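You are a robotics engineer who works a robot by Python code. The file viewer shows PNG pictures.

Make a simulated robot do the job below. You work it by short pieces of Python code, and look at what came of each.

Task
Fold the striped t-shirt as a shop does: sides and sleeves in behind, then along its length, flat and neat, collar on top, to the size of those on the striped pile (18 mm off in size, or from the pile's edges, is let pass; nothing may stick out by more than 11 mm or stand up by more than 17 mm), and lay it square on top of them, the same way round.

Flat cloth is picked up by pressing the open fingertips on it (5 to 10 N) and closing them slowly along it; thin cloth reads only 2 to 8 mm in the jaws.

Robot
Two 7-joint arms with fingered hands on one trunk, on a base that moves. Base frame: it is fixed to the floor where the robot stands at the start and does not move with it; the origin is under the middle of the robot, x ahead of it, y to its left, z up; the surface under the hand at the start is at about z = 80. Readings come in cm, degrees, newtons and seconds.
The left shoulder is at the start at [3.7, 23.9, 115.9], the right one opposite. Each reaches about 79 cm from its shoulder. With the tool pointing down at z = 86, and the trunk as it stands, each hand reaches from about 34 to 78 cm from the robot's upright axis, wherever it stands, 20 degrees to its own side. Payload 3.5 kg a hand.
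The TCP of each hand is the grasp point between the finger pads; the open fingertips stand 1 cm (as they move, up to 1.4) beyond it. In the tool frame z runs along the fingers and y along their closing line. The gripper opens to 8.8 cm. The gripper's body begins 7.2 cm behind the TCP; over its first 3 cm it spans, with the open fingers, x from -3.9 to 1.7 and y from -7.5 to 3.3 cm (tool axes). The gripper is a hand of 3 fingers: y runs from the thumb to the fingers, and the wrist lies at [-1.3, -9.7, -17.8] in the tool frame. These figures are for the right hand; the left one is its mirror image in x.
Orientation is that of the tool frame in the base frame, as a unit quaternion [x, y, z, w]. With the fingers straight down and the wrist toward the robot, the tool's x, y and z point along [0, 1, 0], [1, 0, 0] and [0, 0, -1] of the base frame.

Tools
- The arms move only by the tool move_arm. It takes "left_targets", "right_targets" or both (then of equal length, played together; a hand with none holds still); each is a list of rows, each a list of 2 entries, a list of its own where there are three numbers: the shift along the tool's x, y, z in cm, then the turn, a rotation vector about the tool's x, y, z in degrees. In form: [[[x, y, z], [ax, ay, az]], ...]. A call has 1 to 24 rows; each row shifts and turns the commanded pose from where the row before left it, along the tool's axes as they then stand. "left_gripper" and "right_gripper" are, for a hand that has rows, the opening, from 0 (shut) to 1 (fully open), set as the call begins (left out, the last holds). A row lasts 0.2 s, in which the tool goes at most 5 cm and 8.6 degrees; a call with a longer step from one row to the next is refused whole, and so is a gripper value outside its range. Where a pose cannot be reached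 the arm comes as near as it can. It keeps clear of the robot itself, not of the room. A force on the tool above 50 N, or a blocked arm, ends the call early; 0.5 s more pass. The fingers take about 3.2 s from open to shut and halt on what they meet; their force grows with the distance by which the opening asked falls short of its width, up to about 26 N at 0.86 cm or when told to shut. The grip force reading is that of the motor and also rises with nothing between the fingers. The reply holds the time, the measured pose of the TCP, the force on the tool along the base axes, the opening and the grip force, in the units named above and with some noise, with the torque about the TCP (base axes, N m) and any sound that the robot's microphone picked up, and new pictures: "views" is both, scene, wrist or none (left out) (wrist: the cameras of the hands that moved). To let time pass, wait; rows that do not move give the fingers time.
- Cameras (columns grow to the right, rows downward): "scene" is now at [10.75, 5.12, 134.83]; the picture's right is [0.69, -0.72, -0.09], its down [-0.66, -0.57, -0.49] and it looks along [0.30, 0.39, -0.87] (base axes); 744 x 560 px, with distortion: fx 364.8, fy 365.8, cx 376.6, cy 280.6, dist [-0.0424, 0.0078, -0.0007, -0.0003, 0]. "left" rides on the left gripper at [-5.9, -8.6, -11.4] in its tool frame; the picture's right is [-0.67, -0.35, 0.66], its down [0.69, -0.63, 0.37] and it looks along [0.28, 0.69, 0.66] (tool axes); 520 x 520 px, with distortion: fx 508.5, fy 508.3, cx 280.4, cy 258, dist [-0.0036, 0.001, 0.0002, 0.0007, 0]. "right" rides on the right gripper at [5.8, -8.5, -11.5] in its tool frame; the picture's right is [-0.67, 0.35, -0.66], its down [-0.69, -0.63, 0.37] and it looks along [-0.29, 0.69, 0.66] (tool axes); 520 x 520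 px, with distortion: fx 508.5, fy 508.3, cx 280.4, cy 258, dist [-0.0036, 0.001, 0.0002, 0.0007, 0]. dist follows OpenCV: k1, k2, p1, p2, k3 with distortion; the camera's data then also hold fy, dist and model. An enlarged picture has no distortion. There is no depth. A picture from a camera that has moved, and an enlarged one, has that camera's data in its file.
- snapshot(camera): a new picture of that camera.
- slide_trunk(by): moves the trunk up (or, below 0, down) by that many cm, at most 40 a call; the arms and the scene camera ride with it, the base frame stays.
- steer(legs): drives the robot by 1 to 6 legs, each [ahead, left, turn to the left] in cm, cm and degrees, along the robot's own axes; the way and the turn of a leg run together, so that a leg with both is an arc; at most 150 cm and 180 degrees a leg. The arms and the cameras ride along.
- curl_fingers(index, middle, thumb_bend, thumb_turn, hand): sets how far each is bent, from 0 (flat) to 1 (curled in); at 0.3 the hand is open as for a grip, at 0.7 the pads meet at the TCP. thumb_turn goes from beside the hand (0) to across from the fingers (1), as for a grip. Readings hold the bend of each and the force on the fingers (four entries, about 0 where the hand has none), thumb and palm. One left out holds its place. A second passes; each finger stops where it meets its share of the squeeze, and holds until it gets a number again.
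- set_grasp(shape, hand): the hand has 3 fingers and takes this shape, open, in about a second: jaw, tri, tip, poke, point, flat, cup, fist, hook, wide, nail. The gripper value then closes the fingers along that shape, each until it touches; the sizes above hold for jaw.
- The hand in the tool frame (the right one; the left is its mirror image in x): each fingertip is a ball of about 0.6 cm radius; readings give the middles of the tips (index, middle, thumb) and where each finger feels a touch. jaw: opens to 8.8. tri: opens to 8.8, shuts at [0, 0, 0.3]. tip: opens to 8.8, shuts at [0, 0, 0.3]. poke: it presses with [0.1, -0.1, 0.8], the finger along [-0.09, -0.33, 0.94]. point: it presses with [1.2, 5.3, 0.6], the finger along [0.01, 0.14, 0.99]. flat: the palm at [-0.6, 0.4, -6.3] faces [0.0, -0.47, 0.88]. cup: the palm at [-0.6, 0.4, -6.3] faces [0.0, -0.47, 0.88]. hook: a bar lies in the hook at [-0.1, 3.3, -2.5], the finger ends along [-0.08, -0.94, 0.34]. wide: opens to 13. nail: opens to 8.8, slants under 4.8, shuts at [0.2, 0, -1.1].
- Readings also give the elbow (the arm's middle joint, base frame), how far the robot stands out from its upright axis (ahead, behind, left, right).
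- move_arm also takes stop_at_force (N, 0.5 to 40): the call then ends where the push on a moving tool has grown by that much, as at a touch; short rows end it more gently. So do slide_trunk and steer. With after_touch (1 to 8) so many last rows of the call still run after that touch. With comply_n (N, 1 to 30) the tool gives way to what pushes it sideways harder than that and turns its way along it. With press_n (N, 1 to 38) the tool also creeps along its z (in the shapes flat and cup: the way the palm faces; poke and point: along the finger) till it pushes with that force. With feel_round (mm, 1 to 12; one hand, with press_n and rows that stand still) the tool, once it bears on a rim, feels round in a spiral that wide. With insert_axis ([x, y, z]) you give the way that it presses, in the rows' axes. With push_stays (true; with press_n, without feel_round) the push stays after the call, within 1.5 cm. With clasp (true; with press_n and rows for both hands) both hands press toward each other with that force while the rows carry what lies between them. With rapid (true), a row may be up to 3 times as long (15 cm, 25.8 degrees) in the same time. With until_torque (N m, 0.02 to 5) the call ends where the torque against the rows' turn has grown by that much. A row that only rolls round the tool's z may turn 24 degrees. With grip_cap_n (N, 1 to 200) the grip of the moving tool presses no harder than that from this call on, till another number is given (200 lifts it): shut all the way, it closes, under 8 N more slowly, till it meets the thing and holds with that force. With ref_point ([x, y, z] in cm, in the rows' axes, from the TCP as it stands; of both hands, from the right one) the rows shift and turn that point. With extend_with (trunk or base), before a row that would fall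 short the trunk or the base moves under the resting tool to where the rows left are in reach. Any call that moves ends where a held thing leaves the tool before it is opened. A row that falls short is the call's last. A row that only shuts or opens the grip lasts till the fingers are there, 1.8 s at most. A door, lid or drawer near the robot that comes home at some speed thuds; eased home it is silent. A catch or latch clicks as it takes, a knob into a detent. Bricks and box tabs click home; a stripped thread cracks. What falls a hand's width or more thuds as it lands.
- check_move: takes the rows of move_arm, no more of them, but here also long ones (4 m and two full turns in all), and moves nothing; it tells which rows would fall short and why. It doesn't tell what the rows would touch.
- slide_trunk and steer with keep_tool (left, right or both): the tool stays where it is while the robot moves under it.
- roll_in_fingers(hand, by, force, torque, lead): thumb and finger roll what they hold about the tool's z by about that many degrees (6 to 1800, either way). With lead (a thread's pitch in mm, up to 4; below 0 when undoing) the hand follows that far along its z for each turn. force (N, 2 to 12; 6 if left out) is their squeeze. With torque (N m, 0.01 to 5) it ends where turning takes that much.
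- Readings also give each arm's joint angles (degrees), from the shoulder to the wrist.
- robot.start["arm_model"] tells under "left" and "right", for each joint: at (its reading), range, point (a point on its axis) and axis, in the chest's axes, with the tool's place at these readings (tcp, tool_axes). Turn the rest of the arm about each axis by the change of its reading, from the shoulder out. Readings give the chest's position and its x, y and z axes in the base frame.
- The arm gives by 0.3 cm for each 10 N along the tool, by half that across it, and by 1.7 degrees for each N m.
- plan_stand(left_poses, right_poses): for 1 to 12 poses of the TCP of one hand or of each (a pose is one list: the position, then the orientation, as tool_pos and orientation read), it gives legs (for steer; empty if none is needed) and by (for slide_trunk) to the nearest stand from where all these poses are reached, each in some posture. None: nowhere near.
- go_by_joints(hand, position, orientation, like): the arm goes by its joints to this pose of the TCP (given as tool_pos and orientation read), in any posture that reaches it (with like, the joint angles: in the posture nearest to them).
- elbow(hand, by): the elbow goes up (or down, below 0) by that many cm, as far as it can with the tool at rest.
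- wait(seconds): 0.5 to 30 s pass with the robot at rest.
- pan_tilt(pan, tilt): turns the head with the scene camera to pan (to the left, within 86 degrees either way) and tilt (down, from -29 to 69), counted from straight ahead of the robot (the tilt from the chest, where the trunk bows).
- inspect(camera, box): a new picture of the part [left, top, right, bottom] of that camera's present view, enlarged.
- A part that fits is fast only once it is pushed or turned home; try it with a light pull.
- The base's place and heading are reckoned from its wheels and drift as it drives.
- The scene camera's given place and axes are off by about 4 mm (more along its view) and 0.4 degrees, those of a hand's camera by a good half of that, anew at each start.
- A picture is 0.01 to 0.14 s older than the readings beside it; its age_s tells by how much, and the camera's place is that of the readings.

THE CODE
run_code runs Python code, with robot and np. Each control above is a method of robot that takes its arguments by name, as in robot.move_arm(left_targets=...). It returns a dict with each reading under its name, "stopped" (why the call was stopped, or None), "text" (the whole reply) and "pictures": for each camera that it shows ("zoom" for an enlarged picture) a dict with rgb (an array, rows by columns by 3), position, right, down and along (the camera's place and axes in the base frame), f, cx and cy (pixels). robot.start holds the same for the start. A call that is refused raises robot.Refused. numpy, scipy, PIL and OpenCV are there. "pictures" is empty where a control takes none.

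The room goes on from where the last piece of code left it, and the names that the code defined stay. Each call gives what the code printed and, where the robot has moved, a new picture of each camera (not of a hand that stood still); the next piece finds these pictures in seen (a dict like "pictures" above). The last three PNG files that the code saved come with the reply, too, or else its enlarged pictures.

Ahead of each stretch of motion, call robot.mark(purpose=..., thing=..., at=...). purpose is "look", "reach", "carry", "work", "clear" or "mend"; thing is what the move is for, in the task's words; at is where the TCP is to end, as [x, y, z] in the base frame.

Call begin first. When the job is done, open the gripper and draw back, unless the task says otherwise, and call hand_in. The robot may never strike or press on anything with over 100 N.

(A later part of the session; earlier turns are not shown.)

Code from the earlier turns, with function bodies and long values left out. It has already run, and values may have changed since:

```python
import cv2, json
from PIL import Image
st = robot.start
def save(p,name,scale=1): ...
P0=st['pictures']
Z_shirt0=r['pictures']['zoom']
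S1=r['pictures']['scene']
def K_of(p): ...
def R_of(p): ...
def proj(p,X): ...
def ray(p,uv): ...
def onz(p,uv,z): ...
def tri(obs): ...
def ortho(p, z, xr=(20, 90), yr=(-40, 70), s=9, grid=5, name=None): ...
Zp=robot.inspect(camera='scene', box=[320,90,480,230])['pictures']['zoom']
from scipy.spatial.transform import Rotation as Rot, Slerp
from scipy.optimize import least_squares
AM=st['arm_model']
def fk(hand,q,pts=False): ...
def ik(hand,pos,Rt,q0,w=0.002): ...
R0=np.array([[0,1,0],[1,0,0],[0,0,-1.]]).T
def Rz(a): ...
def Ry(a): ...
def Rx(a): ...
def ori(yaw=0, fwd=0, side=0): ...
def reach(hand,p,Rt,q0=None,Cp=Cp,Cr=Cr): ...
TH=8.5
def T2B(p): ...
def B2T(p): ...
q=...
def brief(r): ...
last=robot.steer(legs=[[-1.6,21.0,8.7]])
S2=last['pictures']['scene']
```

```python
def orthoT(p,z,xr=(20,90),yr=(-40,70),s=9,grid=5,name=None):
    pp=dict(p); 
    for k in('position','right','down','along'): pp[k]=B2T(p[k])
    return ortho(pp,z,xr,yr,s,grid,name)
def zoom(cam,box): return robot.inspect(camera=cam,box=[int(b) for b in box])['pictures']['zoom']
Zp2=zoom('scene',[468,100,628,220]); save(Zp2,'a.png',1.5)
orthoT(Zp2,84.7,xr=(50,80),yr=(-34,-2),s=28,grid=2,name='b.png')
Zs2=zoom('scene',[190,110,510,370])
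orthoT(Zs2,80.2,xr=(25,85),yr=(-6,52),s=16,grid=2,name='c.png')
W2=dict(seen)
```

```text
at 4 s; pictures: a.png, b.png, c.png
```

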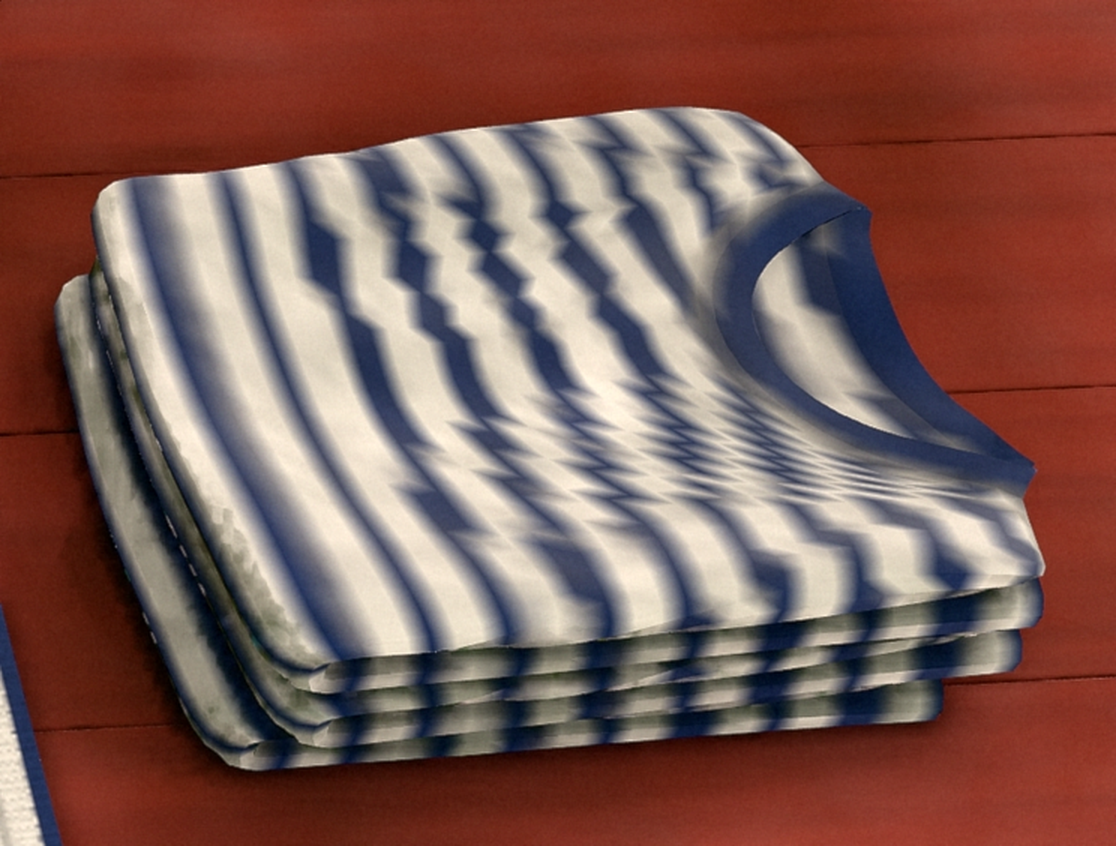

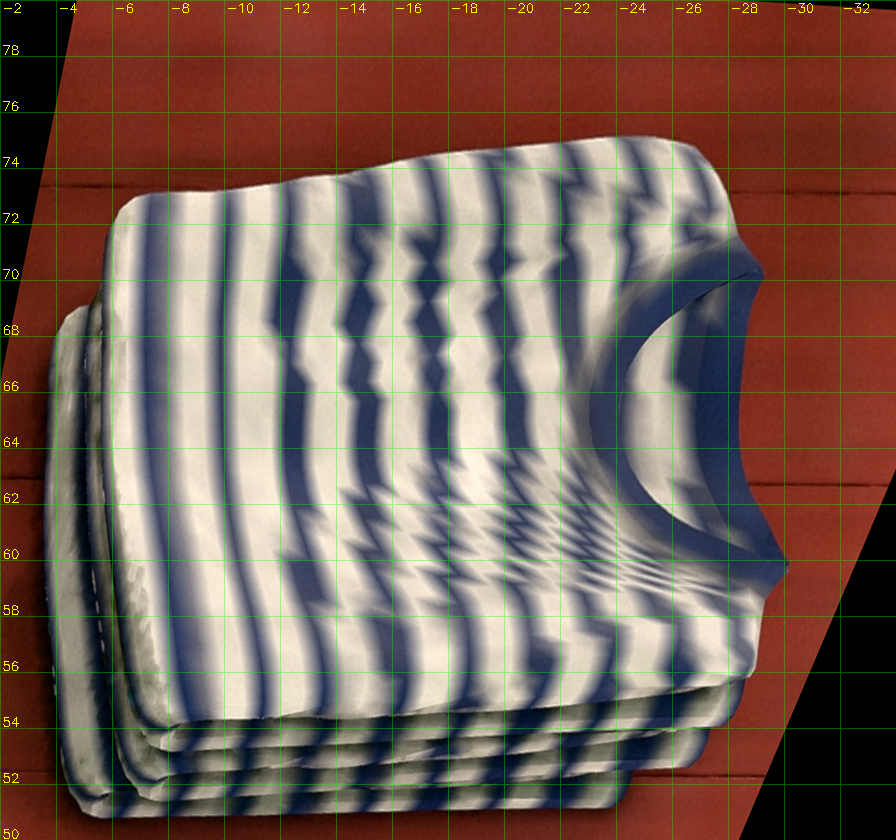

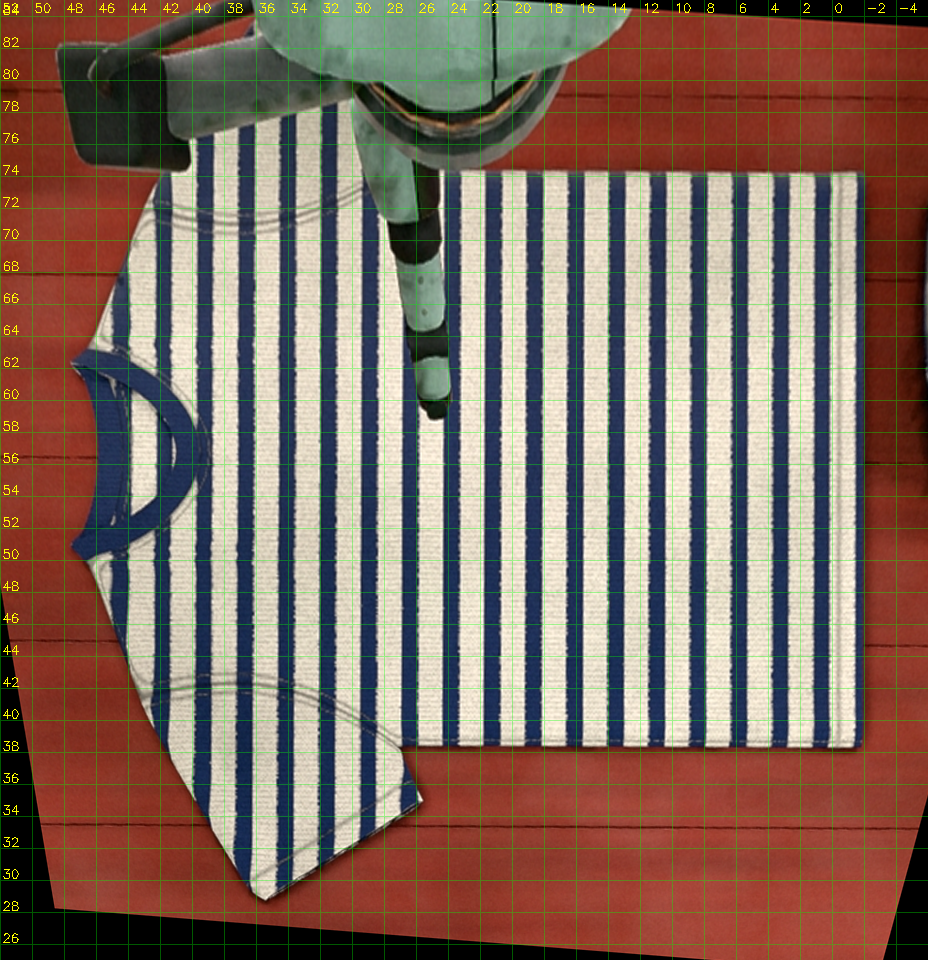

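```python
def triT(obs):
    X,e=tri(obs); print(B2T(X).round(2),[a.tolist() for a in e]); return B2T(X)
k=lambda u,v:(u/1.5,v/1.5)
triT([(Zp2,k(1036,466)),(Zp,(606,272))]); triT([(Zp2,k(870,210)),(Zp,(519,127))]); triT([(Zp2,k(1044,573)),(Zp,(598,338))]); triT([(Zp2,k(350,658)),(Zp,(183,438))]); triT([(Zp2,k(935,720)),(Zp,(576,428))])
print('shirt')
triT([(S2,(492.5,287)),(S1,(332,299.5))])
triT([(W2['right'],(230,152)),(P0['left'],(332,84))])
triT([(W2['right'],(205,158)),(P0['left'],(341,105))])
Zr2=zoom('right',[0,0,260,260]); 
orthoT(W2['right'],80.2,xr=(45,88),yr=(-6,52),s=16,grid=2,name='a.png')
orthoT(P0['left'],80.2,xr=(40,88),yr=(20,58),s=16,grid=2,name='b.png')
orthoT(P0['right'],80.2,xr=(45,88),yr=(-20,20),s=16,grid=2,name='c.png')
```

```text
[ 60.09 -30.52  84.38] [[-0.0, -0.6], [0.2, 0.4]]
[ 70.51 -29.5   84.51] [[0.0, -0.9], [0.2, 0.7]]
[ 55.45 -28.3   85.25] [[-0.1, -0.4], [0.2, 0.3]]
[53.84 -8.69 85.32] [[-0.1, -1.3], [0.3, 1.2]]
[ 54.69 -28.04  80.08] [[-0.1, 0.2], [0.1, -0.1]]
shirt
[38.36 -1.72 80.06] [[-0.0, 0.3], [-0.0, -0.3]]
[82.37 24.58 77.46] [[0.0, 0.7], [-0.7, 0.2]]
[79.88 26.01 76.37] [[0.1, 1.1], [-1.0, 0.2]]
at 4 s; pictures: a.png, b.png, c.png
```

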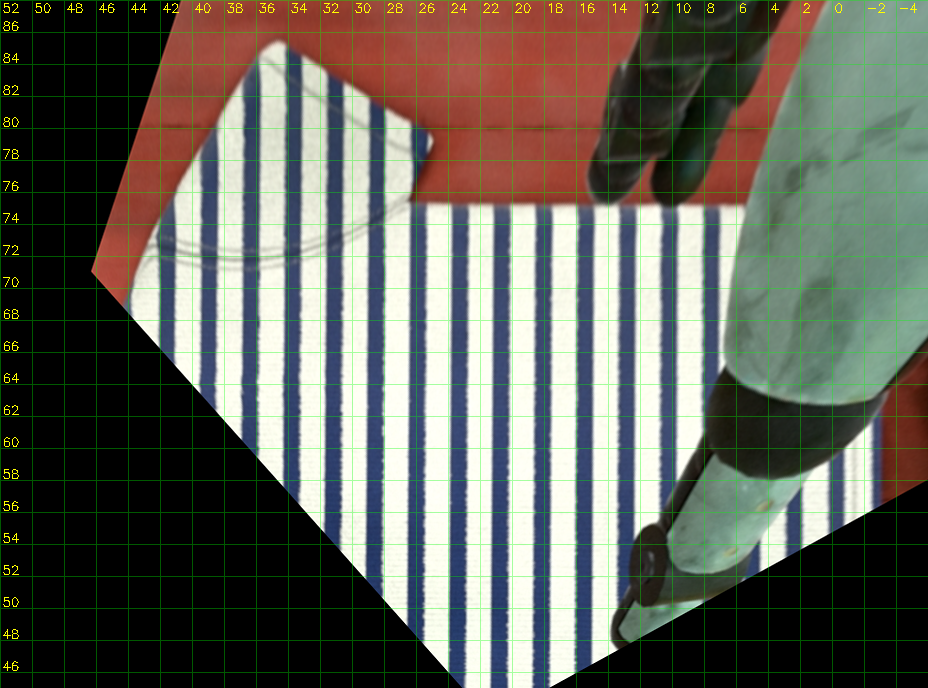

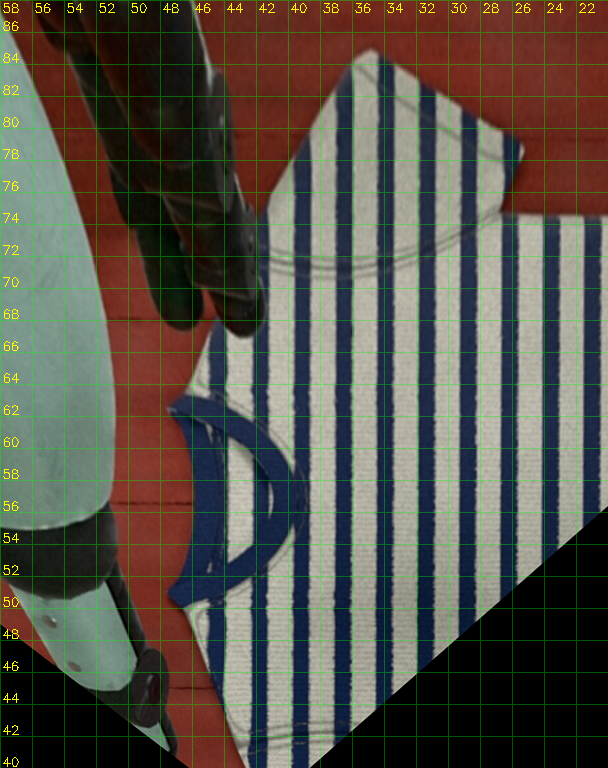

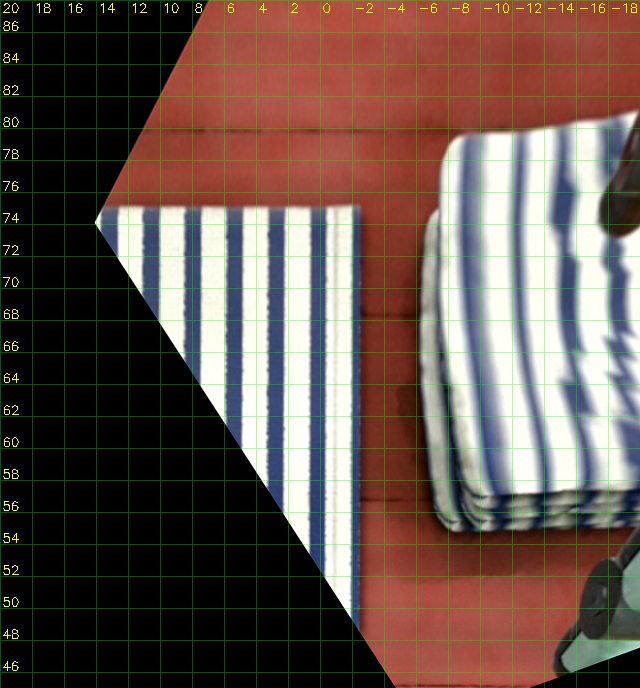

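```python
def chestT(r): return B2T(r['chest position']), Rz(-TH)@np.array(r['chest axes']).T
CpT,CrT=chestT(last)
def reachT(hand,p,Rt,q0): return reach(hand,p,Rt,q0,CpT,CrT)
qg,e,el=reachT('right',(64,1,95),ori(0,0),np.array([54,33,-21,82,59,-96,58.])); print(qg.round(0),e,el.round(0))
q0=np.array(last['right_joint angles'])
for s in np.linspace(0,1,11):
    p,R,P=fk('right',q0+(qg-q0)*s,True); print(round(s,1),(CrT@p+CpT).round(0),(CrT@R[:,2]).round(2),'wrist',(CrT@P[5]+CpT).round(0),'el',(CrT@P[3]+CpT).round(0))
def poseT(r,h): return B2T(r[h+'_tool_pos']), Rz(-TH)@Rot.from_quat(r[h+'_orientation']).as_matrix()
def rows_from(p,R,poses):
    rows=[]
    for pn,Rn in poses:
        pn=np.array(pn,float)
        rows.append([(R.T@(pn-p)).round(3).tolist(),np.degrees(Rot.from_matrix(R.T@Rn).as_rotvec()).round(3).tolist()]); p,R=pn,Rn
    return rows
path=[((66.2,0.2,81),ori(0,0)),((72,0.2,100),ori(0,20)),((78,0.2,119),ori(0,45)),((56,0.2,99),ori(0,38)),((45,0.2,88),ori(0,33)),((37,0.2,82),ori(0,30))]
print(robot.check_move(right_targets=rows_from(*poseT(last,'right'),path))['text'])
pathL=[((p[0],43.3,p[2]),R) for p,R in path]
print(robot.check_move(left_targets=rows_from(*poseT(last,'left'),pathL))['text'])
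```

```text
[  57.   32.  -21.   83.   61. -102.   62.] 0.00018271653383058965 [ 31. -13. 102.]
0.0 [ 47.  23. 102.] [-0. -0. -1.] wrist [ 37.  22. 120.] el [ 31.  -1. 137.]
0.1 [ 41.  32. 102.] [-0.32  0.45 -0.84] wrist [ 37.  23. 120.] el [ 33.  -2. 133.]
0.2 [ 37.  39. 107.] [-0.45  0.8  -0.39] wrist [ 38.  24. 120.] el [ 35.  -3. 130.]
0.3 [ 38.  44. 115.] [-0.31  0.94  0.16] wrist [ 39.  24. 121.] el [ 36.  -4. 126.]
0.4 [ 43.  44. 124.] [0.08 0.82 0.57] wrist [ 41.  24. 121.] el [ 37.  -5. 123.]
0.5 [ 52.  39. 128.] [0.56 0.5  0.66] wrist [ 43.  22. 122.] el [ 37.  -6. 119.]
0.6 [ 61.  31. 128.] [0.91 0.12 0.41] wrist [ 46.  19. 122.] el [ 37.  -7. 115.]
0.7 [ 68.  22. 122.] [ 0.98 -0.17 -0.07] wrist [ 48.  16. 121.] el [ 36.  -9. 112.]
0.8 [ 70.  13. 113.] [ 0.78 -0.28 -0.56] wrist [ 51.  11. 119.] el [ 35. -10. 108.]
0.9 [ 69.   6. 103.] [ 0.4  -0.2  -0.89] wrist [ 53.   6. 116.] el [ 33. -12. 105.]
1.0 [64.  1. 95.] [-0. -0. -1.] wrist [ 54.  -0. 113.] el [ 31. -13. 102.]
right hand would fall short: row 4, 5, 6 (row 4: joint 5 at its end (1 is at the shoulder); short by 28.4 cm and 7.0 degrees; another posture of the arm reaches the last pose; with extend_with the robot looks for a place from which the rows are in reach)
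right fingertips at the last pose, as now bent (base frame): [[40.8, 6.6, 84.1], [41.1, 5.3, 84.1], [32.3, 4.9, 79.3]]
every row is in reach
left fingertips at the last pose, as now bent (base frame): [[34.5, 48.3, 84.2], [34.5, 49.7, 84.2], [25.9, 47.5, 79.4]]
at 4 s; pictures: scene
```

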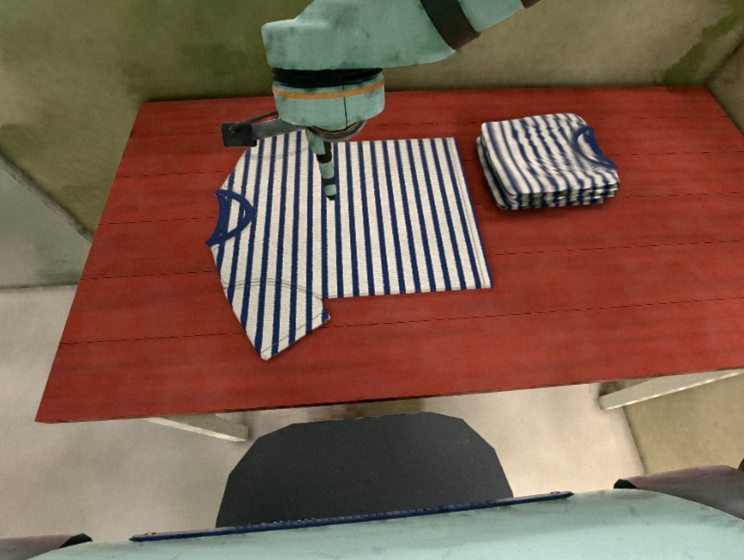

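```python
def quatB(RT): return Rot.from_matrix(Rz(TH)@RT).as_quat().round(5).tolist()
def mark(purpose,thing,pT): robot.mark(purpose=purpose,thing=thing,at=T2B(pT).round(1).tolist())
mark('reach','hem of the striped t-shirt',(66.3,0.2,81))
try:
    last=robot.go_by_joints(hand='right',position=T2B((65,0.3,93)).round(2).tolist(),orientation=quatB(ori(0,0)),like=[57,32,-21,83,61,-102,62])
    brief(last); print(last['text'][:300])
except robot.Refused as ex: print('refused',ex)
```

```text
t=7.1 stopped=None base=[-3.07, 20.95, 8.9] trunk=[-23.4, 22.0]
 l T=[32.61, 64.77, 102.96] F=[1.0, -0.3, 0.0] open=8.76 gf=0.1 ff=[0.0, 0.0, 0.1, 0.0, 0.0, 0.1] q=[-36, 75, 56, 133, 105, -84, 48]
 r T=[65.06, 0.29, 92.97] F=[0.3, 0.4, 0.5] open=8.79 gf=0.0 ff=[0.0, 0.1, 0.1, 0.0, 0.1, 0.0] q=[56, 32, -21, 80, 59, -97, 58]

time_s: 7.1
left_tool_pos: [22.68, 68.88, 102.96]
left_orientation: [0.652, 0.758, -0.001, -0.001]
left_wrist_force: [1.0, -0.3, 0.0]
left_torque: [0.11, 0.28, -0.05]
left_opening: 8.76
left_finger_force: 0.1
left_shape: jaw
left_bend: [0.3, 0.3, 0.3, 0.97]
left_finger forces: [0.0, 0.0, 0.1, 0.0, 0
at 7 s; pictures: scene, right
```

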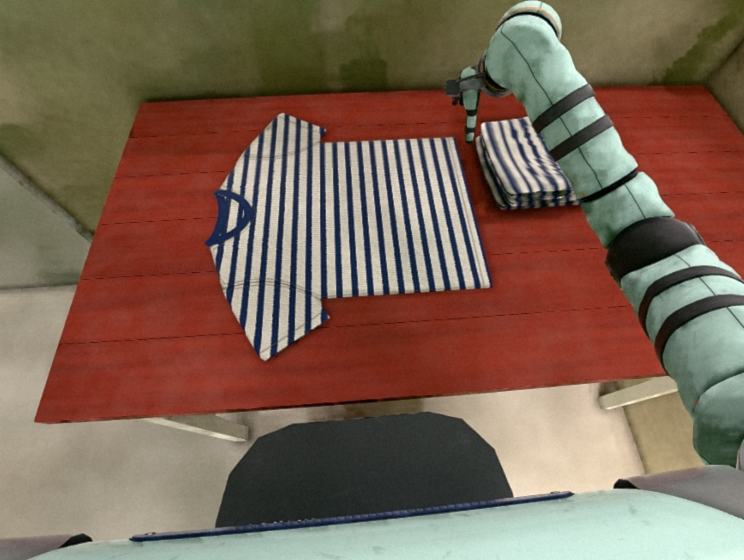

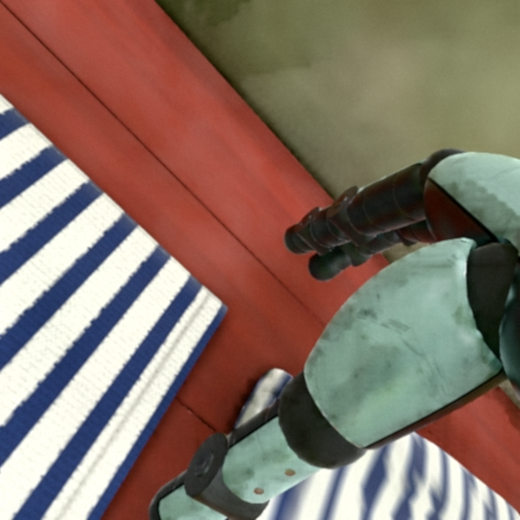

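```python
from scipy.interpolate import PchipInterpolator
S3=seen['scene']; W3=seen['right']
Zs3=zoom('scene',[190,100,510,370])
def spline(p0,R0_,way,n,ts=None,ease=True):
    P=np.array([p0]+[w[0] for w in way],float); Rs=Rot.from_matrix(np.array([R0_]+[w[1] for w in way]))
    if ts is None:
        d=np.linalg.norm(np.diff(P,axis=0),axis=1); a=np.degrees((Rs[:-1].inv()*Rs[1:]).magnitude())
        ts=np.r_[0,np.cumsum(np.maximum(np.maximum(d,a*5/8.6),1e-3))]
    else: ts=np.r_[0,ts]
    ts=np.array(ts,float)/ts[-1]
    s=np.arange(1,n+1)/n
    if ease: s=0.6*s+0.4*(0.5-0.5*np.cos(np.pi*s))
    s=np.clip(s,0,1)
    pos=PchipInterpolator(ts,P)(s); rr=Slerp(ts,Rs)(s).as_matrix()
    return list(zip(pos,rr))
def mk(L=None,R=None,n=12,ts=None,ease=True,hold=0):
    kw={}
    for h,w in(('left',L),('right',R)):
        if w is None: continue
        p,Rm=poseT(last,h); rows=rows_from(p,Rm,spline(p,Rm,w,n,ts,ease))+[[[0,0,0],[0,0,0]]]*hold
        ms=max(np.linalg.norm(r[0]) for r in rows); ma=max(np.linalg.norm(r[1]) for r in rows)
        assert ms<=5 and ma<=8.6,(h,ms,ma)
        kw[h+'_targets']=rows
    return kw
def go(L=None,R=None,n=12,ts=None,ease=True,hold=0,check=True,**k):
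    global last
    kw=mk(L,R,n,ts,ease,hold)
    if check:
        t=robot.check_move(**kw)['text']
        if 'short' in t: print(t); raise RuntimeError('falls short')
    last=robot.move_arm(**kw,**k); brief(last); return last
mark('reach','shoulder and hem of the striped t-shirt',(66.3,43.3,81))
go(L=[((55,50,96),ori()),((65.5,43.8,88),ori()),((66.4,43.3,83.5),ori())],R=[((65.6,0.2,90),ori()),((66.1,0.1,86.5),ori()),((66.2,0.1,83.5),ori())],n=14,ts=[0.55,0.87,1],left_gripper=0.58,right_gripper=0.58,views='both')
print(last['left_fingertips'],last['right_fingertips'])
orthoT(last['pictures']['left'],80.2,xr=(58,76),yr=(32,50),s=35,grid=1,name='a.png')
orthoT(last['pictures']['right'],80.2,xr=(58,76),yr=(-6,12),s=35,grid=1,name='b.png')
orthoT(Zs3,80.2,xr=(25,87),yr=(-6,52),s=16,grid=2,name='c.png')
```

```text
t=11.5 stopped=None base=[-3.06, 20.95, 8.9] trunk=[-23.4, 22.0]
 l T=[66.3, 43.26, 83.51] F=[1.2, -1.1, 0.8] open=5.25 gf=0.1 ff=[0.0, 0.0, 0.0, 0.0, 0.0, 0.0] q=[57, 37, -41, 68, 56, -71, 55]
 r T=[66.1, 0.12, 83.53] F=[1.2, 0.8, -1.2] open=5.25 gf=0.2 ff=[0.1, 0.1, 0.0, 0.0, 0.1, 0.0] q=[52, 28, -25, 69, 48, -79, 50]

[[-0.5, 3.08, 0.45], [0.95, 3.07, 0.3], [0.02, -3.15, 0.38]] [[0.56, 3.19, 0.29], [-0.87, 3.02, 0.37], [0.0, -3.25, 0.29]]
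at 12 s; pictures: scene, right, left, a.png, b.png, c.png
```

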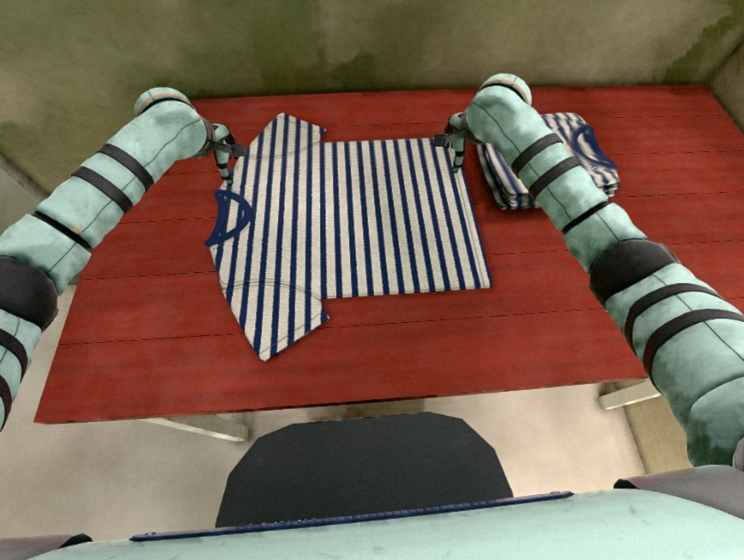

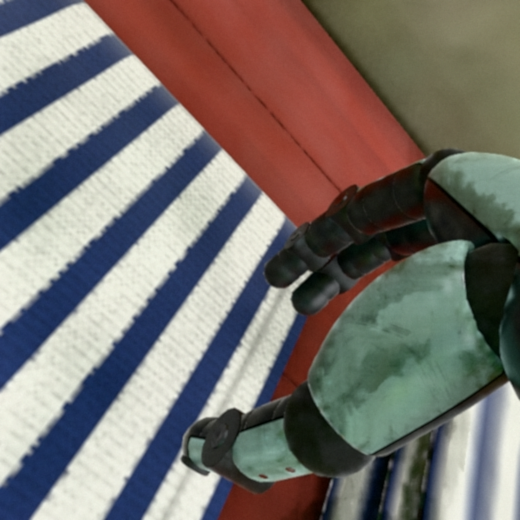

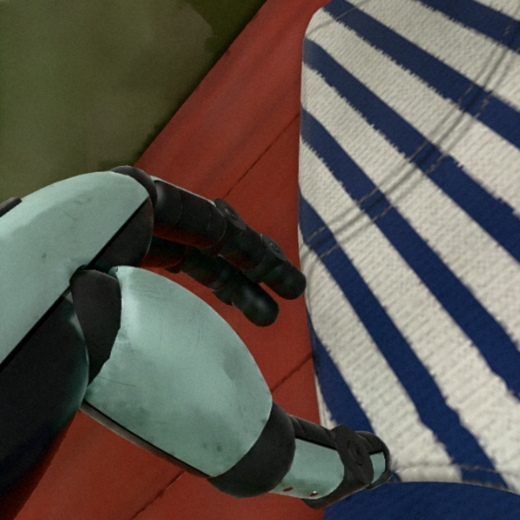

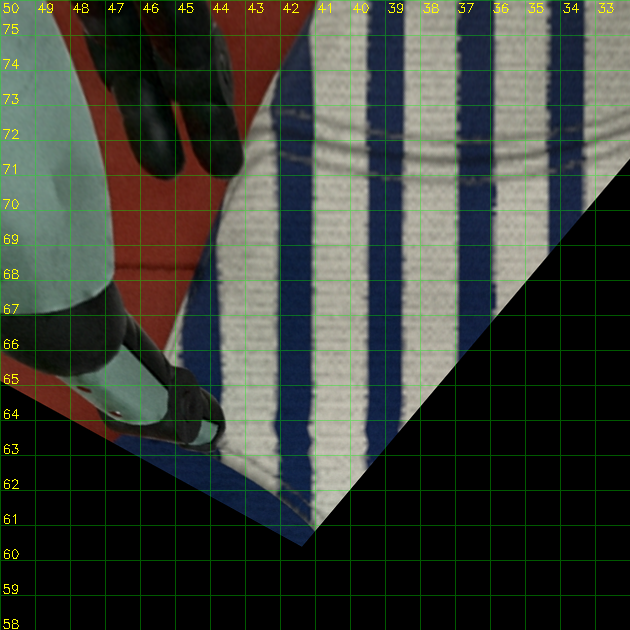

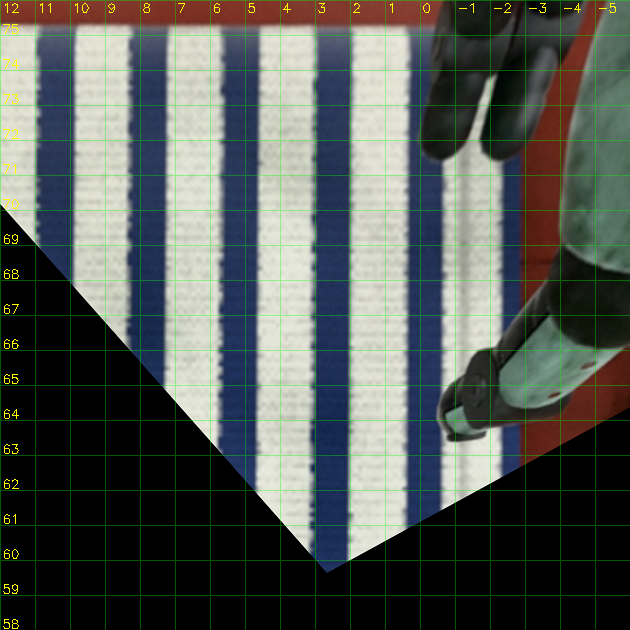

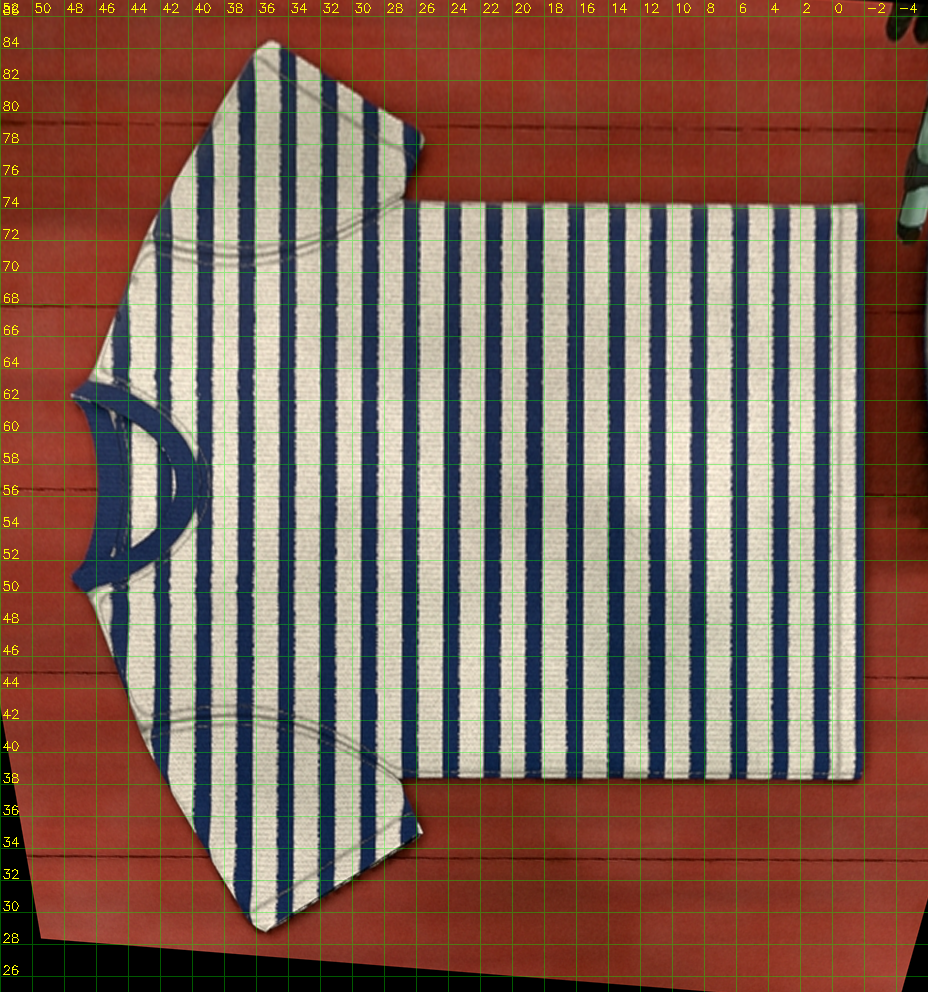

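```python
def tipsB(r,h):
    R=Rot.from_quat(r[h+'_orientation']).as_matrix()
    return np.array(r[h+'_tool_pos'])+np.array(r[h+'_fingertips'])@R.T
def overlay(p,X,rad=0.6,scale=1):
    im=cv2.resize(p['rgb'].astype(np.uint8),None,fx=scale,fy=scale,interpolation=cv2.INTER_CUBIC)
    for x in X:
        uv=proj(p,x)[0]; d=np.linalg.norm(x-p['position'])
        if uv[0]<-1e3: continue
        c=tuple(int(v) for v in ((uv+0.5)*scale-0.5).round()); cv2.circle(im,c,int(p['f']*rad/d*scale),(0,255,0),1); cv2.circle(im,c,1,(255,0,0),-1)
    return im
R4=last; W4=dict(last['pictures'])
a=overlay(zoom('right',[150,230,400,500]),tipsB(last,'right'),scale=1.5); b=overlay(zoom('left',[190,240,420,510]),tipsB(last,'left'),scale=1.5)
Image.fromarray(np.hstack([a,b])).save('a.png')
Z4r=zoom('scene',[410,110,520,200]); Z4l=zoom('scene',[180,120,290,210])
c=overlay(Z4r,tipsB(last,'right')); d=overlay(Z4l,tipsB(last,'left'))
Image.fromarray(np.hstack([d,c])).save('b.png')
```

```text
at 12 s; pictures: a.png, b.png
```

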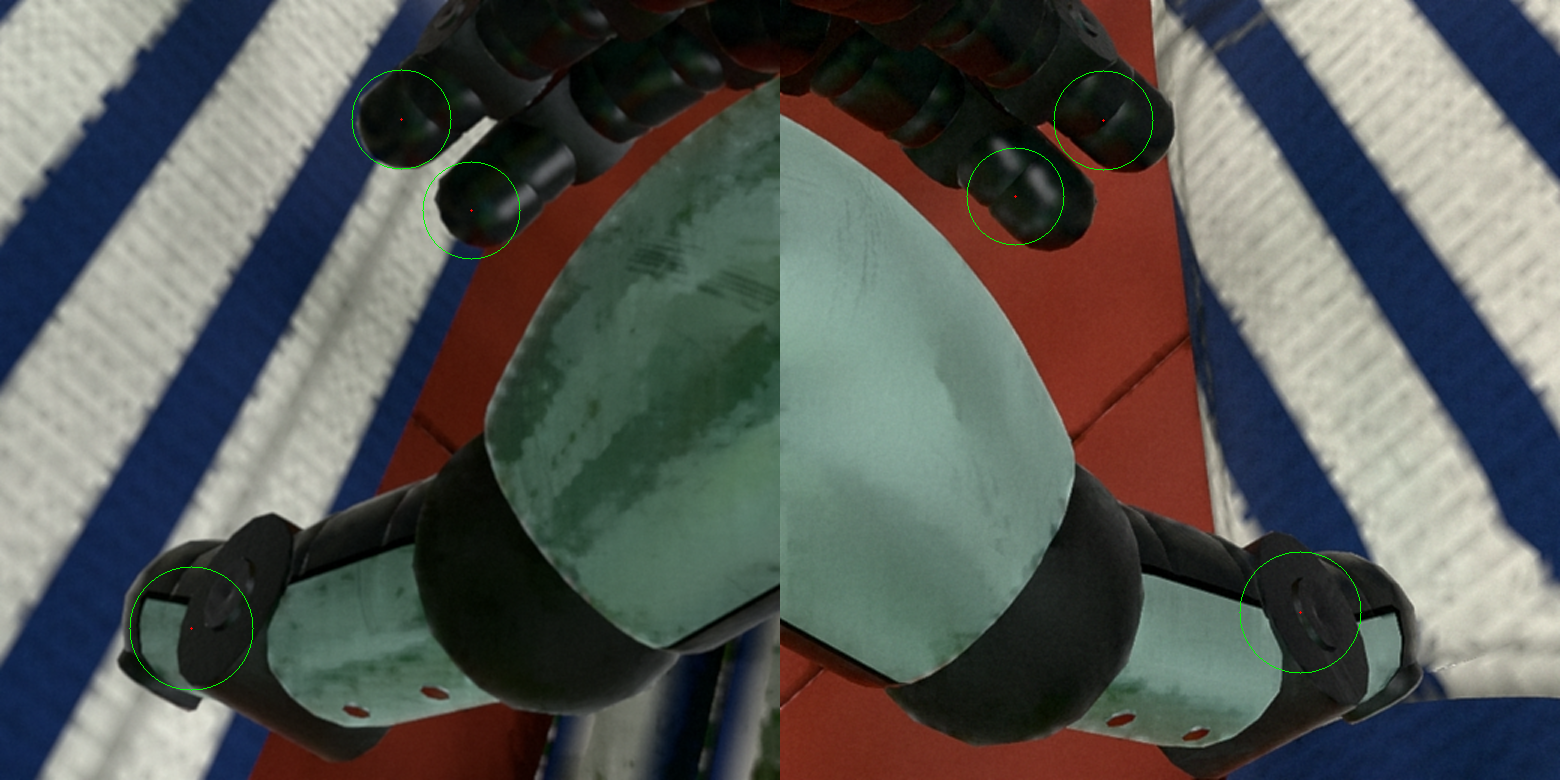

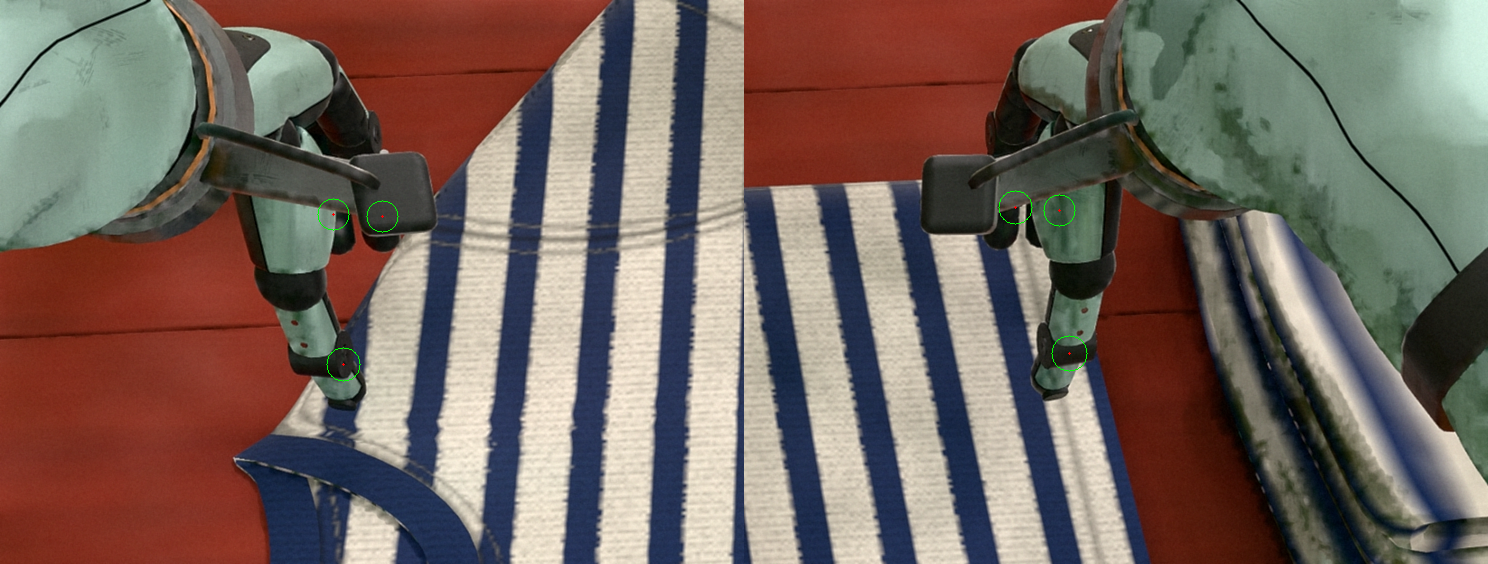

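```python
def corr(p,c):
    R=R_of(p); q=dict(p)
    Rn=Rot.from_rotvec(np.radians(c[3:6])).as_matrix()@R
    q['position']=np.array(p['position'])+R.T@c[:3]; q['right'],q['down'],q['along']=Rn
    return q
Zr4=zoom('right',[150,230,400,500]); Zl4=zoom('left',[190,240,420,510])
u15=lambda u,v:np.array([(u+.5)/1.5-.5,(v+.5)/1.5-.5])
known=[]  # cam, pic, uv, X, sigma cm
tl=tipsB(R4,'left'); tr=tipsB(R4,'right')
for uv,X in zip([(383,235),(339,238),(345,388)],tl): known.append((0,Z4l,np.array(uv,float),X,0.15))
for uv,X in zip([(257,233),(301,238),(308,378)],tr): known.append((0,Z4r,np.array(uv,float),X,0.15))
for uv,X,s in zip([u15(402,124),u15(478,205),u15(185,615)],tr,(.1,.1,.2)): known.append((1,Zr4,uv,X,s))
for uv,X,s in zip([u15(348,125),u15(266,202),u15(572,612)],tl,(.1,.1,.2)): known.append((2,Zl4,uv,X,s))
def px(p,X,Y): return proj(p,T2B((X,Y,80.2)))[0]
# feature -> list of (cam, pic, X', Y' as read in the z=80.2 top views)
F={'farhem':[(0,Zs3,74.2,-1.7),(1,P0['right'],75.15,-2.55)],
 'stripeA':[(0,Zs3,74.2,6.45),(1,W4['right'],75.3,5.7),(1,P0['right'],75.15,5.9)],
 'hemplank':[(0,Zs3,67.5,-1.7),(1,W4['right'],68.5,-2.87),(1,P0['right'],68.35,-2.55)],
 'armpit':[(0,Zs3,74.45,26.9),(1,W2['right'],75.35,26.4),(2,P0['left'],74.7,26.9)],
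 'cuff':[(0,Zs3,78.3,25.5),(1,W2['right'],79.2,24.95),(2,P0['left'],78.7,25.3)],
 'tip':[(0,Zs3,84.45,35.1),(1,W2['right'],85.45,34.6),(2,P0['left'],84.9,34.8)],
 'colfar':[(0,Zs3,62.3,47.55),(2,P0['left'],62.4,47.6)],
 'colnear':[(0,Zs3,50.7,47.55),(2,P0['left'],50.8,47.5)],
 'seam':[(0,Zs3,71.0,37.2),(2,W4['left'],71.45,36.9),(2,P0['left'],71.25,37.1),(1,W2['right'],71.7,36.8)]}
names=list(F); obs=[(i,c,p,px(p,X,Y)) for i,n in enumerate(names) for c,p,X,Y in F[n]]
def res(v,zprior):
    C=v[:18].reshape(3,6); z=v[18]; P=v[19:].reshape(-1,2); r=[]
    for c,p,uv,X,s in known:
        q=corr(p,C[c]); r+=list((proj(q,X)[0]-uv)*np.linalg.norm(X-p['position'])/p['f']/s)
    for i,c,p,uv in obs:
        q=corr(p,C[c]); r+=list((B2T(onz(q,[uv],z)[0])[:2]-P[i])/0.15)
    r+=list(C[0]/[.35,.35,.6,.35,.35,.35])+list(C[1]/[.2,.2,.35,.22,.22,.22])+list(C[2]/[.2,.2,.35,.22,.22,.22])+[(z-zprior[0])/zprior[1]]
    return np.array(r)
def BA(zprior):
    v0=np.r_[np.zeros(18),80.3,np.array([F[n][0][2:] for n in names]).ravel()]
    s=least_squares(res,v0,args=(zprior,)); print('rms',np.sqrt(np.mean(s.fun**2)),'z',s.x[18]); print(s.x[:18].reshape(3,6).round(2))
    return s.x[:18].reshape(3,6),s.x[18]
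CAL,zc=BA((80.3,0.5))
def cal(p,cam): return corr(p,CAL[{'scene':0,'right':1,'left':2}[cam]])
for n,(X,Y) in dict(farhem=(74.2,-1.7),nearhem=(38.35,-1.7),fararm=(74.45,26.9),neararm=(38.4,27.1),colfar=(62.3,47.55),colnear=(50.7,47.55),tipfar=(84.45,35.1),tipnear=(28.7,35.5),sh=(69.5,44.0)).items():
    print(n,B2T(onz(cal(Zs3,'scene'),[px(Zs3,X,Y)],zc)[0]).round(2))
```

```text
rms 0.5031702888010755 z 80.70957801370544
[[ 0.05 -0.2  -0.89 -0.18 -0.21  0.07]
 [-0.06 -0.   -0.27 -0.21 -0.02 -0.1 ]
 [-0.3  -0.03 -0.16 -0.27  0.08  0.03]]
farhem [74.84 -2.24 80.71]
nearhem [38.51 -2.18 80.71]
fararm [74.97 26.68 80.71]
neararm [38.52 26.89 80.71]
colfar [62.61 47.48 80.71]
colnear [50.9  47.47 80.71]
tipfar [85.07 34.96 80.71]
tipnear [28.73 35.35 80.71]
sh [69.9  43.91 80.71]
at 12 s; pictures: 031_zoom.png, 032_zoom.png
```

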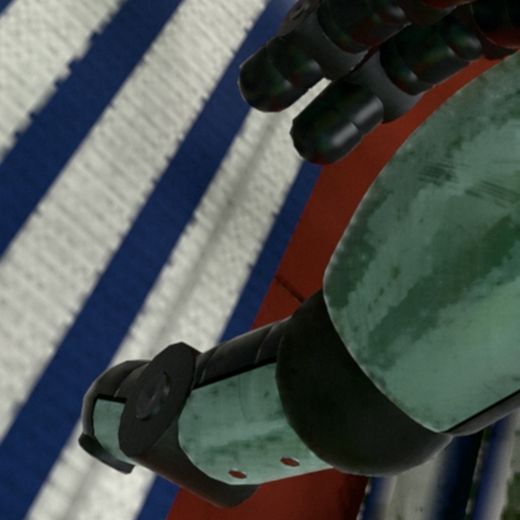

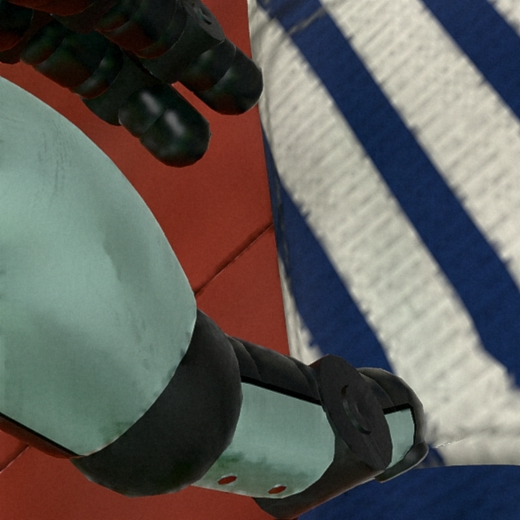

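```python
Z3=[[0,0,0],[0,0,0]]
go(L=[((66.85,42.5,82.1),ori())],R=[((66.8,-0.5,82.1),ori())],n=3)
last=robot.move_arm(left_targets=[Z3]*6,right_targets=[Z3]*6,press_n=7,views='wrist'); brief(last); print(last['text'][:200]); print(last['left_fingertips'],last['right_fingertips'])
```

```text
t=12.5 stopped=None base=[-3.07, 20.95, 8.9] trunk=[-23.4, 22.0]
 l T=[66.89, 42.46, 82.13] F=[1.0, -0.3, 0.1] open=5.25 gf=0.1 ff=[0.0, 0.0, 0.0, 0.0, 0.0, 0.1] q=[58, 34, -42, 64, 54, -68, 54]
 r T=[66.82, -0.55, 82.09] F=[-0.2, 0.8, 1.1] open=5.25 gf=0.1 ff=[0.0, 0.0, 0.0, 0.0, 0.0, 0.0] q=[53, 28, -26, 64, 47, -74, 47]

t=14.2 stopped=None base=[-3.07, 20.95, 8.9] trunk=[-23.4, 22.0]
 l T=[66.87, 42.46, 81.14] F=[0.9, -0.4, 6.5] open=4.99 gf=0.1 ff=[0.1, 0.1, 0.0, 0.0, 0.0, 0.0] q=[58, 33, -42, 62, 53, -66, 54]
 r T=[66.83, -0.55, 81.18] F=[0.7, 1.4, 2.2] open=5.22 gf=0.0 ff=[0.0, 0.1, 0.0, 0.0, 0.0, 0.0] q=[52, 27, -27, 63, 46, -72, 47]

time_s: 14.2
left_tool_pos: [59.86, 51.88, 81.14]
left_orientation: [0.651, 0.759, 0.001, 0.001]
left_wrist_force: [0.9, -0.4, 6.5]
left_mean force: [1.22, -0.51, 2.97]
left_torque: [0.1, 0.08, -0.14]
[[-0.49, 3.17, 0.32], [0.95, 3.07, 0.3], [0.03, -3.23, 0.24]] [[0.54, 3.0, 0.41], [-0.87, 3.02, 0.37], [0.0, -3.25, 0.29]]
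at 14 s; pictures: scene, right, left
```

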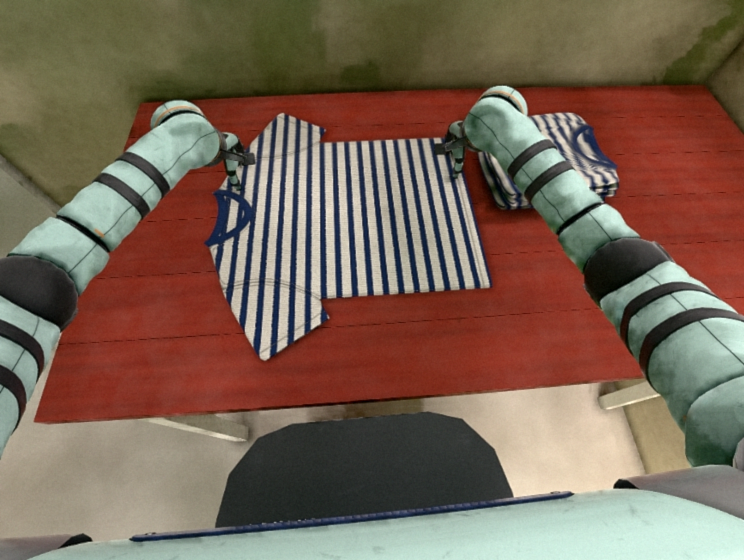

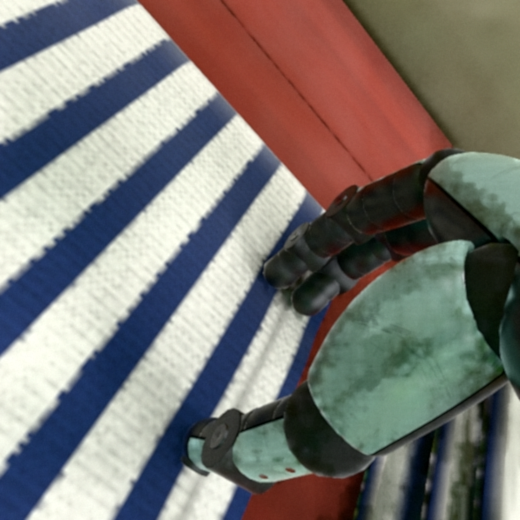

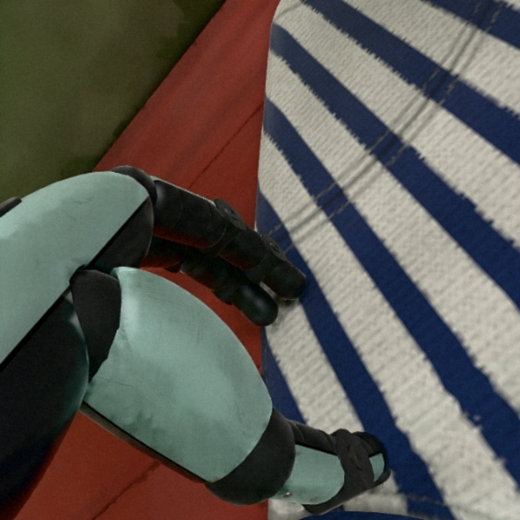

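```python
last=robot.move_arm(left_targets=[Z3]*4,right_targets=[Z3]*4,press_n=7); brief(last)
last=robot.move_arm(left_targets=[Z3]*13,right_targets=[Z3]*13,press_n=7,left_gripper=0,right_gripper=0,views='both'); brief(last); print(last['text'])
```

```text
t=15.5 stopped=None base=[-3.07, 20.95, 8.9] trunk=[-23.4, 22.0]
 l T=[66.83, 42.46, 81.16] F=[1.4, -0.6, 7.4] open=5.22 gf=0.2 ff=[0.0, 0.0, 0.1, 0.0, 0.1, 0.0] q=[58, 33, -42, 62, 53, -66, 54]
 r T=[66.86, -0.54, 81.09] F=[-0.4, 0.7, 5.4] open=4.96 gf=0.1 ff=[0.0, 0.0, 0.1, 0.0, 0.0, 0.1] q=[52, 27, -27, 62, 46, -72, 46]

t=20.6 stopped=None base=[-3.07, 20.95, 8.9] trunk=[-23.4, 22.0]
 l T=[66.82, 42.45, 81.17] F=[-1.7, 0.9, 7.6] open=0.0 gf=25.9 ff=[0.1, 0.0, 0.0, 0.0, 0.0, 0.0] q=[58, 33, -42, 62, 53, -66, 53]
 r T=[66.81, -0.53, 81.15] F=[1.8, -1.0, 6.0] open=0.0 gf=25.4 ff=[0.0, 0.0, 0.0, 0.1, 0.0, 0.0] q=[52, 27, -26, 62, 46, -72, 46]

time_s: 20.6
left_tool_pos: [59.81, 51.86, 81.17]
left_orientation: [0.651, 0.759, -0.001, -0.001]
left_wrist_force: [-1.7, 0.9, 7.6]
left_mean force: [-0.72, -0.33, 6.85]
left_torque: [-0.12, 0.2, -0.3]
left_opening: 0.0
left_finger_force: 25.9
left_shape: jaw
left_bend: [0.71, 0.71, 0.67, 1.0]
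left_finger forces: [0.1, 0.0, 0.0, 0.0, 0.0, 0.0]
left_fingertips: [[-0.57, 0.03, 0.27], [1.02, 0.16, 0.47], [0.09, -1.27, 0.33]]
left_joint angles: [57.7, 33.2, -41.9, 61.7, 53.4, -66.5, 53.4]
left_elbow: [22.4, 59.2, 101.3]
right_tool_pos: [66.15, 9.35, 81.15]
right_orientation: [0.653, 0.758, -0.002, 0.003]
right_wrist_force: [1.8, -1.0, 6.0]
right_mean force: [0.13, 0.15, 6.81]
right_torque: [-0.07, 0.14, 0.18]
right_opening: 0.0
right_finger_force: 25.4
right_shape: jaw
right_bend: [0.7, 0.71, 0.67, 1.0]
right_finger forces: [0.0, 0.0, 0.0, 0.1, 0.0, 0.0]
right_fingertips: [[0.58, 0.22, 0.25], [-0.87, 0.19, 0.34], [-0.04, -1.23, 0.3]]
right_joint angles: [52.5, 27.2, -26.5, 62.4, 45.8, -72.1, 46.5]
right_elbow: [31.3, -6.6, 98.5]
left joints allow a turn about the tool's z of: [50.0, -60.0]
right joints allow a turn about the tool's z of: [60.0, -50.0]
trunk travel left (down, up): [-23.4, 22.0]
robot x, y, heading: [-3.07, 20.95, 8.9]
stands out: [70.0, 24.0, 42.0, 40.0]
chest position: [-2.14, 20.93, 115.97]
chest axes: [[0.9801, 0.151, -0.1292], [-0.1522, 0.9883, 0.0001], [0.1277, 0.0196, 0.9916]]
head pan, tilt: [-5.0, 55.1]
at 21 s; pictures: scene, right, left
```

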